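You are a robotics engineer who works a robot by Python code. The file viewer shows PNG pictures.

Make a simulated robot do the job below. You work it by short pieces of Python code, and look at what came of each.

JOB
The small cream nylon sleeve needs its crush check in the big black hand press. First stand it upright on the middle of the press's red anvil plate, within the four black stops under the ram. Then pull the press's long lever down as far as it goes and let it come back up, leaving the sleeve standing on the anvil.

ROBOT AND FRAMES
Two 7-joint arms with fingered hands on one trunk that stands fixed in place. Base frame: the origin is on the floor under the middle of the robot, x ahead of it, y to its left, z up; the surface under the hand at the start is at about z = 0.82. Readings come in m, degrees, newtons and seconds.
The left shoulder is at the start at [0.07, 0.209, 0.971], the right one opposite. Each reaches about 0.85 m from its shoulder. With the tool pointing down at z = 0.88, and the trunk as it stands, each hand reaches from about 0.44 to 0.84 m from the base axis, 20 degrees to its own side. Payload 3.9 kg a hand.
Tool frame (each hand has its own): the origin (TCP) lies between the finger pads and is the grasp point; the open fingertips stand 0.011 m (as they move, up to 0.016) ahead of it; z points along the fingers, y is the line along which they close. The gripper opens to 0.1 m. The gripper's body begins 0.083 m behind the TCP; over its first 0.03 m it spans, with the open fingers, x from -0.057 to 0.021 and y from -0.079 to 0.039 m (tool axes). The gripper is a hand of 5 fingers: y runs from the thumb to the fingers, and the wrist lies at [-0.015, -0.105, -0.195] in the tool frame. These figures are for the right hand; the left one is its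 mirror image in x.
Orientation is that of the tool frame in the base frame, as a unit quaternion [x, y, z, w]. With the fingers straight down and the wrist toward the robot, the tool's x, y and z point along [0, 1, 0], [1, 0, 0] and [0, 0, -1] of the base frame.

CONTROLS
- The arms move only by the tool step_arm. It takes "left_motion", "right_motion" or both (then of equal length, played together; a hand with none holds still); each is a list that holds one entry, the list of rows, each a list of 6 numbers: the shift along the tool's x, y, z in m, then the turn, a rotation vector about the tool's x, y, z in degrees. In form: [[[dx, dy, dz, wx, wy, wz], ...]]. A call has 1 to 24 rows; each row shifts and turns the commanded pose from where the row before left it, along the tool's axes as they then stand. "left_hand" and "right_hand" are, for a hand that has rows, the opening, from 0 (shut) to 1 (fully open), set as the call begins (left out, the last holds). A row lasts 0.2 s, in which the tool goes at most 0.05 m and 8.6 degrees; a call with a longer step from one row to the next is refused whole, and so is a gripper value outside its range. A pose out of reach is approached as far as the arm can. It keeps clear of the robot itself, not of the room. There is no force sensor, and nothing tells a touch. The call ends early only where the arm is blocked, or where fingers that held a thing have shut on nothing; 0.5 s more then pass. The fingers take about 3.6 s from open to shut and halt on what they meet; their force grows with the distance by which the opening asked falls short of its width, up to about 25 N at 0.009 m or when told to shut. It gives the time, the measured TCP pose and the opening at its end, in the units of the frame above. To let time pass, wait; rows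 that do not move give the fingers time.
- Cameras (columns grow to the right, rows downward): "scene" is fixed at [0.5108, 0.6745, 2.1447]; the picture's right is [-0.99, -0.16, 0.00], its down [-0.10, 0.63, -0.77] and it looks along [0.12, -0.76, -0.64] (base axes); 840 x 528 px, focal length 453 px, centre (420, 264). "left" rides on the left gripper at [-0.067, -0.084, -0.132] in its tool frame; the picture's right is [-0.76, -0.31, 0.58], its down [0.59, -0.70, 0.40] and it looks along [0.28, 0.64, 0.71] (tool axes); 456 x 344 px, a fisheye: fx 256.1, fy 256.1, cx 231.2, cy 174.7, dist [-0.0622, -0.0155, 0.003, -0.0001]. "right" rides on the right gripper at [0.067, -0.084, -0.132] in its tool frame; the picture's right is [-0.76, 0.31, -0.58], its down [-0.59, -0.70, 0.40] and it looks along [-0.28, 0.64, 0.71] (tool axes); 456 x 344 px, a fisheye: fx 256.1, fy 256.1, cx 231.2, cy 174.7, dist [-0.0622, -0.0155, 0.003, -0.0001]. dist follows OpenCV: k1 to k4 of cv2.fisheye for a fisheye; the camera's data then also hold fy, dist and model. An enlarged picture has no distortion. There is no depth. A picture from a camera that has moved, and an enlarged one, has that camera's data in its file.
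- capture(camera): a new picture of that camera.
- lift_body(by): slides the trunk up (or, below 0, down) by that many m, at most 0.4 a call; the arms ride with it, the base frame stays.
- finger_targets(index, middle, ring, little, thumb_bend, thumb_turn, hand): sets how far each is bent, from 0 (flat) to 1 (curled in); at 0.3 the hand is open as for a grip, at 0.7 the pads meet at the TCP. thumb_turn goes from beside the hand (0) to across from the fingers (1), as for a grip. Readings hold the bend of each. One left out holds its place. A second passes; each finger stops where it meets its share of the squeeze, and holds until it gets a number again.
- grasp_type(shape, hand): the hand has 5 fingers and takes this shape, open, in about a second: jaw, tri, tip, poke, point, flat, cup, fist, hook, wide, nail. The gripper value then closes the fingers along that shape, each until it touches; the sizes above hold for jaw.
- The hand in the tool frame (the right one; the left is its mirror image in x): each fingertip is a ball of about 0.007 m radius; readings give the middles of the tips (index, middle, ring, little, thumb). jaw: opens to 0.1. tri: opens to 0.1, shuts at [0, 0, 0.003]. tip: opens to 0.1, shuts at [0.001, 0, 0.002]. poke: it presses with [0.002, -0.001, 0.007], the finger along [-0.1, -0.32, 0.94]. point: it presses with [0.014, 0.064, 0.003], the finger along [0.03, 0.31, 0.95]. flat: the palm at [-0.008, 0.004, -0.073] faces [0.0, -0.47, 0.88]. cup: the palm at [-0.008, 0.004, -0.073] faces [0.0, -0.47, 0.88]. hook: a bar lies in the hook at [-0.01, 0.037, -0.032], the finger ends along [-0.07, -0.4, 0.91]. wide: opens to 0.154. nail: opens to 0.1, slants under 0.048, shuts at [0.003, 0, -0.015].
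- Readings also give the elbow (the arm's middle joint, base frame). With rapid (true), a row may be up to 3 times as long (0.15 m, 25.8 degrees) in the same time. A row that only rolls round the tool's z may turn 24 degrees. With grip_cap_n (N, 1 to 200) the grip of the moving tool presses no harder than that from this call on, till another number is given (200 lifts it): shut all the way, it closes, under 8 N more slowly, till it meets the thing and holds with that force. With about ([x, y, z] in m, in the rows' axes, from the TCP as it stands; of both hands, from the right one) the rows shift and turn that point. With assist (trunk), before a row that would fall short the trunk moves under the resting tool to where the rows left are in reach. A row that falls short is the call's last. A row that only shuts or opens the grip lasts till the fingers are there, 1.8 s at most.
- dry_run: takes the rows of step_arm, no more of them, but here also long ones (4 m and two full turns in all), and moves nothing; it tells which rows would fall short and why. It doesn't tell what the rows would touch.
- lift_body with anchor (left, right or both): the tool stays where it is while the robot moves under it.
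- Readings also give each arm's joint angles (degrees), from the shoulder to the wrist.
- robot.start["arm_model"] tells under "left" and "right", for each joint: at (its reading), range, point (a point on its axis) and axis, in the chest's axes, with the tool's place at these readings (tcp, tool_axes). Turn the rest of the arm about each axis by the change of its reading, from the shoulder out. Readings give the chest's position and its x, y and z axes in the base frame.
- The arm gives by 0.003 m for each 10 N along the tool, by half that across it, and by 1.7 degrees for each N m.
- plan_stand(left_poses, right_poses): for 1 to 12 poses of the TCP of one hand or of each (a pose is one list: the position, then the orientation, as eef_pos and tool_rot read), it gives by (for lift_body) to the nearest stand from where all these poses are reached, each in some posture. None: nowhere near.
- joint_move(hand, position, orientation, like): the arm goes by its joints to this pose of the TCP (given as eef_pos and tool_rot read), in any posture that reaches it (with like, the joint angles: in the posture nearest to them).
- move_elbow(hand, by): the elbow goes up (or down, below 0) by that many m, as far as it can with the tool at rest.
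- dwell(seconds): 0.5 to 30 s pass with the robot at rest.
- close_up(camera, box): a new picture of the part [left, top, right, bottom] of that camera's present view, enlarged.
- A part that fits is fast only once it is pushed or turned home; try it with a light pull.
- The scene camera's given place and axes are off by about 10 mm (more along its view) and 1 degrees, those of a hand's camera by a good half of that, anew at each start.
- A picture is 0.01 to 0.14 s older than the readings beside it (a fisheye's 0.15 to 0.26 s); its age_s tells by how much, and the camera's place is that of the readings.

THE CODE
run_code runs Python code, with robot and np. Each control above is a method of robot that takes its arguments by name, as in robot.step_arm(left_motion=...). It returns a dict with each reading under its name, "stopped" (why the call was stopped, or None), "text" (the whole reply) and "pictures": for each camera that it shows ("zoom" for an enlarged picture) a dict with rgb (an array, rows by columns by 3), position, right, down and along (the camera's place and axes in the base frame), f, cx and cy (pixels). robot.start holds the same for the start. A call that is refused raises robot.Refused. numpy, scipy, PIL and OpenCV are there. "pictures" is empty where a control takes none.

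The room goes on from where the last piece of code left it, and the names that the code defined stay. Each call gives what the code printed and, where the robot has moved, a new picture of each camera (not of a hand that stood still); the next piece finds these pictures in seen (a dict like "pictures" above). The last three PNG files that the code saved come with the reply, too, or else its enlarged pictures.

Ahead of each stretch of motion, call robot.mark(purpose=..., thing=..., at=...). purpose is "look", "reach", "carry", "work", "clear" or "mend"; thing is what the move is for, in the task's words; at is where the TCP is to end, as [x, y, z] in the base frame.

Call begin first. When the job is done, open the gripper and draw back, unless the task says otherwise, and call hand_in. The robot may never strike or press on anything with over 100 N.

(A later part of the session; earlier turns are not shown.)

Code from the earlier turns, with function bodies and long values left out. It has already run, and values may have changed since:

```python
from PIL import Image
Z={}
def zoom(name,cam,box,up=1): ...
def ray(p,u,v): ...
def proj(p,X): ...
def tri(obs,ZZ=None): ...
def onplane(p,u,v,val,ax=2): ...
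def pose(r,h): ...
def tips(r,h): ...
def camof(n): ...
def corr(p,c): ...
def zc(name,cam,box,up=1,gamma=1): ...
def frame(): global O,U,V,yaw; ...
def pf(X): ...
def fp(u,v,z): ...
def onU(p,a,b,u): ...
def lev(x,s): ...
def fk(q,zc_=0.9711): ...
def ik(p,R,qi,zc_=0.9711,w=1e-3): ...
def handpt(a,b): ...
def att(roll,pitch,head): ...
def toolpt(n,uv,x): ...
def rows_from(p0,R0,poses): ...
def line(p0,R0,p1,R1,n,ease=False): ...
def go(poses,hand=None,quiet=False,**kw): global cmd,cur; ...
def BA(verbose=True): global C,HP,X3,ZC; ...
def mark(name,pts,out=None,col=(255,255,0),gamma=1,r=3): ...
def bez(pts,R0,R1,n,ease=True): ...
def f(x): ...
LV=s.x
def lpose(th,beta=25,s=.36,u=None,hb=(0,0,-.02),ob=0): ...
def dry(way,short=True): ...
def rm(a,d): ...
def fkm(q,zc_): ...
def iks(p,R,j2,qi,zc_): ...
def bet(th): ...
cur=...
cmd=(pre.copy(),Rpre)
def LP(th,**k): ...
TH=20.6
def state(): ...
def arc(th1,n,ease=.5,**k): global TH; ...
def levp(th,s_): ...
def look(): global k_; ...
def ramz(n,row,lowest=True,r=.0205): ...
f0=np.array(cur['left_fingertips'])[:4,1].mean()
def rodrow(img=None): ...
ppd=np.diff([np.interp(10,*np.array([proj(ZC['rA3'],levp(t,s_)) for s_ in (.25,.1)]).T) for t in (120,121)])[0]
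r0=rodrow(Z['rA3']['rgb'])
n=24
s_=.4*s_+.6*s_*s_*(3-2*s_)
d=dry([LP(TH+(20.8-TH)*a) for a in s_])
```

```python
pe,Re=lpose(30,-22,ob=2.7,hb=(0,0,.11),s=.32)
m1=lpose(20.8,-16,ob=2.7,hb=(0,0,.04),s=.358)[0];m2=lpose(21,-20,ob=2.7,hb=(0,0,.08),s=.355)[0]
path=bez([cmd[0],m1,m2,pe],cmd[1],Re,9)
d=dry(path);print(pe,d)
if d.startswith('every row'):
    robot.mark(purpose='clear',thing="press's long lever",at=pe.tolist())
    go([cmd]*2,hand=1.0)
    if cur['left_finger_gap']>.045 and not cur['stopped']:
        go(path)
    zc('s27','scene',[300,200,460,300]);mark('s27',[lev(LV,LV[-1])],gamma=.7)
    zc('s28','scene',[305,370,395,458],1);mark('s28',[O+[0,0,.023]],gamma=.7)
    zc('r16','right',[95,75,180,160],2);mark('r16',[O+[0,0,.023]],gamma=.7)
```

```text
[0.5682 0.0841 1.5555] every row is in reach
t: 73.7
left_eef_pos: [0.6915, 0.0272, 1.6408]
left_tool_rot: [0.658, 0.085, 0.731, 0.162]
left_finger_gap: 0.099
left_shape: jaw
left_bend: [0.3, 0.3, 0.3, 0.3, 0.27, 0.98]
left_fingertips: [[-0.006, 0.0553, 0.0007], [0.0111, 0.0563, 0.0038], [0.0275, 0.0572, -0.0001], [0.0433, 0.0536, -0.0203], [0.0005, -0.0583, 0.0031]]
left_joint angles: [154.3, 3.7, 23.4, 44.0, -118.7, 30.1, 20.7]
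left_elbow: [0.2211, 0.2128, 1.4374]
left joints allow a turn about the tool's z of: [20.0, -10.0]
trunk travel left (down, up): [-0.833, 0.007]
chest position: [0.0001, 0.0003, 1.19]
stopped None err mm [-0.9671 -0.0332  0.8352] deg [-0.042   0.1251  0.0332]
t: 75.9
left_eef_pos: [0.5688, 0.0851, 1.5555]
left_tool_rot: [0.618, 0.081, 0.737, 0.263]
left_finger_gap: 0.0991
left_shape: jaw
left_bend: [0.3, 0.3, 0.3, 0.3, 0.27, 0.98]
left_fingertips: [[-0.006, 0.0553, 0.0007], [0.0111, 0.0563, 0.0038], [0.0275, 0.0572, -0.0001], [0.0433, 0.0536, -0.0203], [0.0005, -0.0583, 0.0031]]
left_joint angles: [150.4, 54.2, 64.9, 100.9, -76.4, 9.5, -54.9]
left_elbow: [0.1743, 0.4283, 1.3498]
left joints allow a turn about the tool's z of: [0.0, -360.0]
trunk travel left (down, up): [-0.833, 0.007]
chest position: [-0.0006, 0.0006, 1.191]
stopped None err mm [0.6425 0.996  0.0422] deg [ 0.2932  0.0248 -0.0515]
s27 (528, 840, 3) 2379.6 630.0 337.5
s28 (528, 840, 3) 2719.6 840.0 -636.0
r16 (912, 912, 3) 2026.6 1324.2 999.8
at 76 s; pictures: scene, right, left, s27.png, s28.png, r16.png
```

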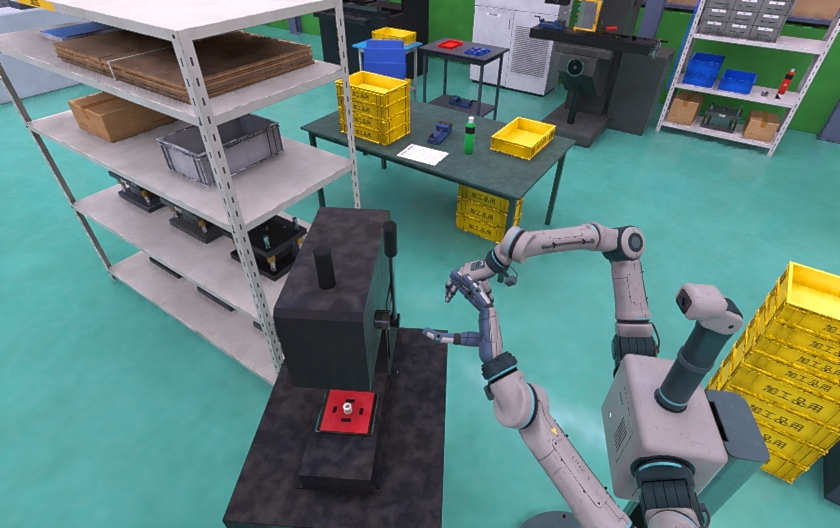

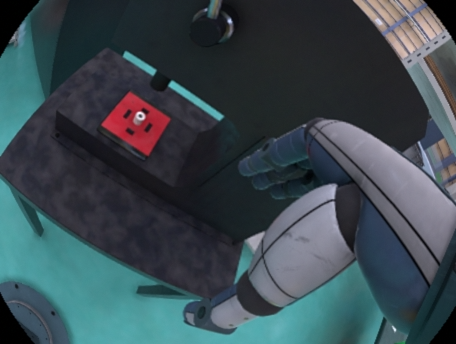

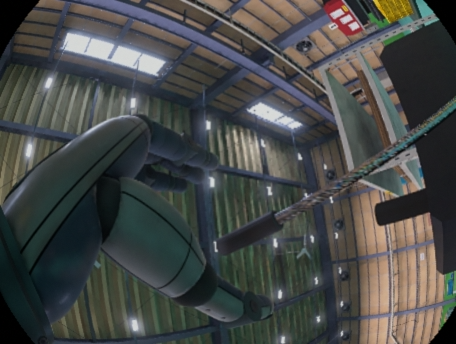

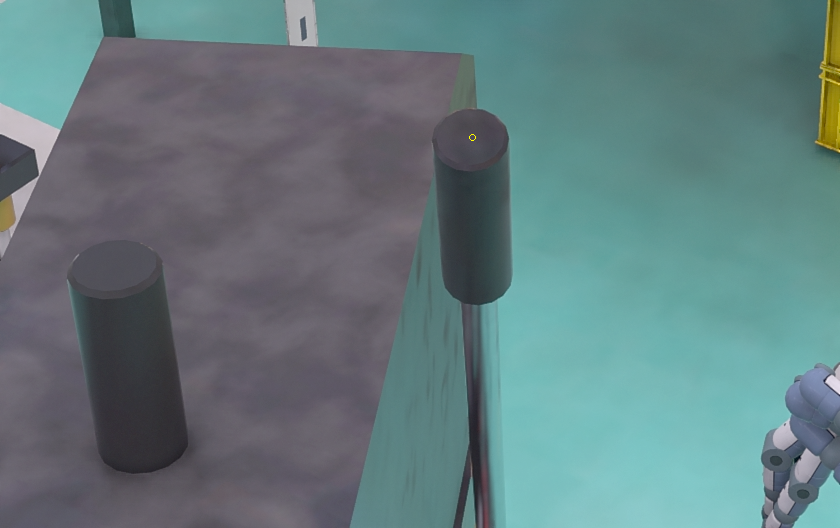

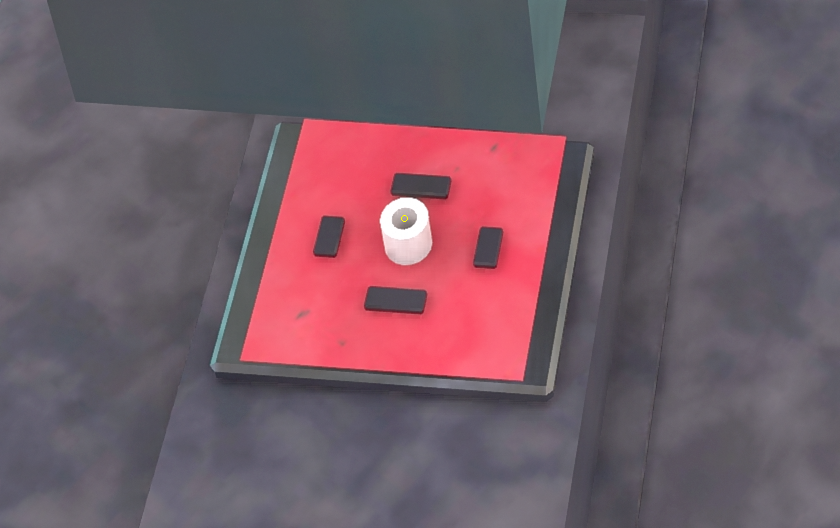

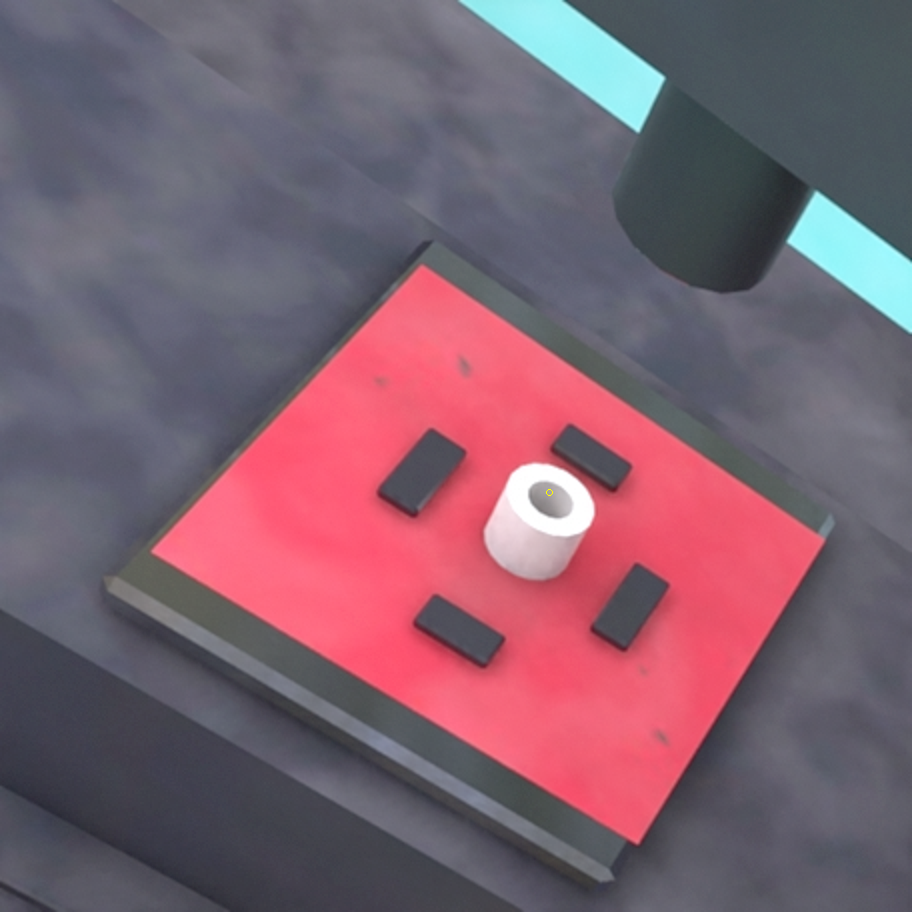

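Request:
hand_in()

```text
Handed in.
```

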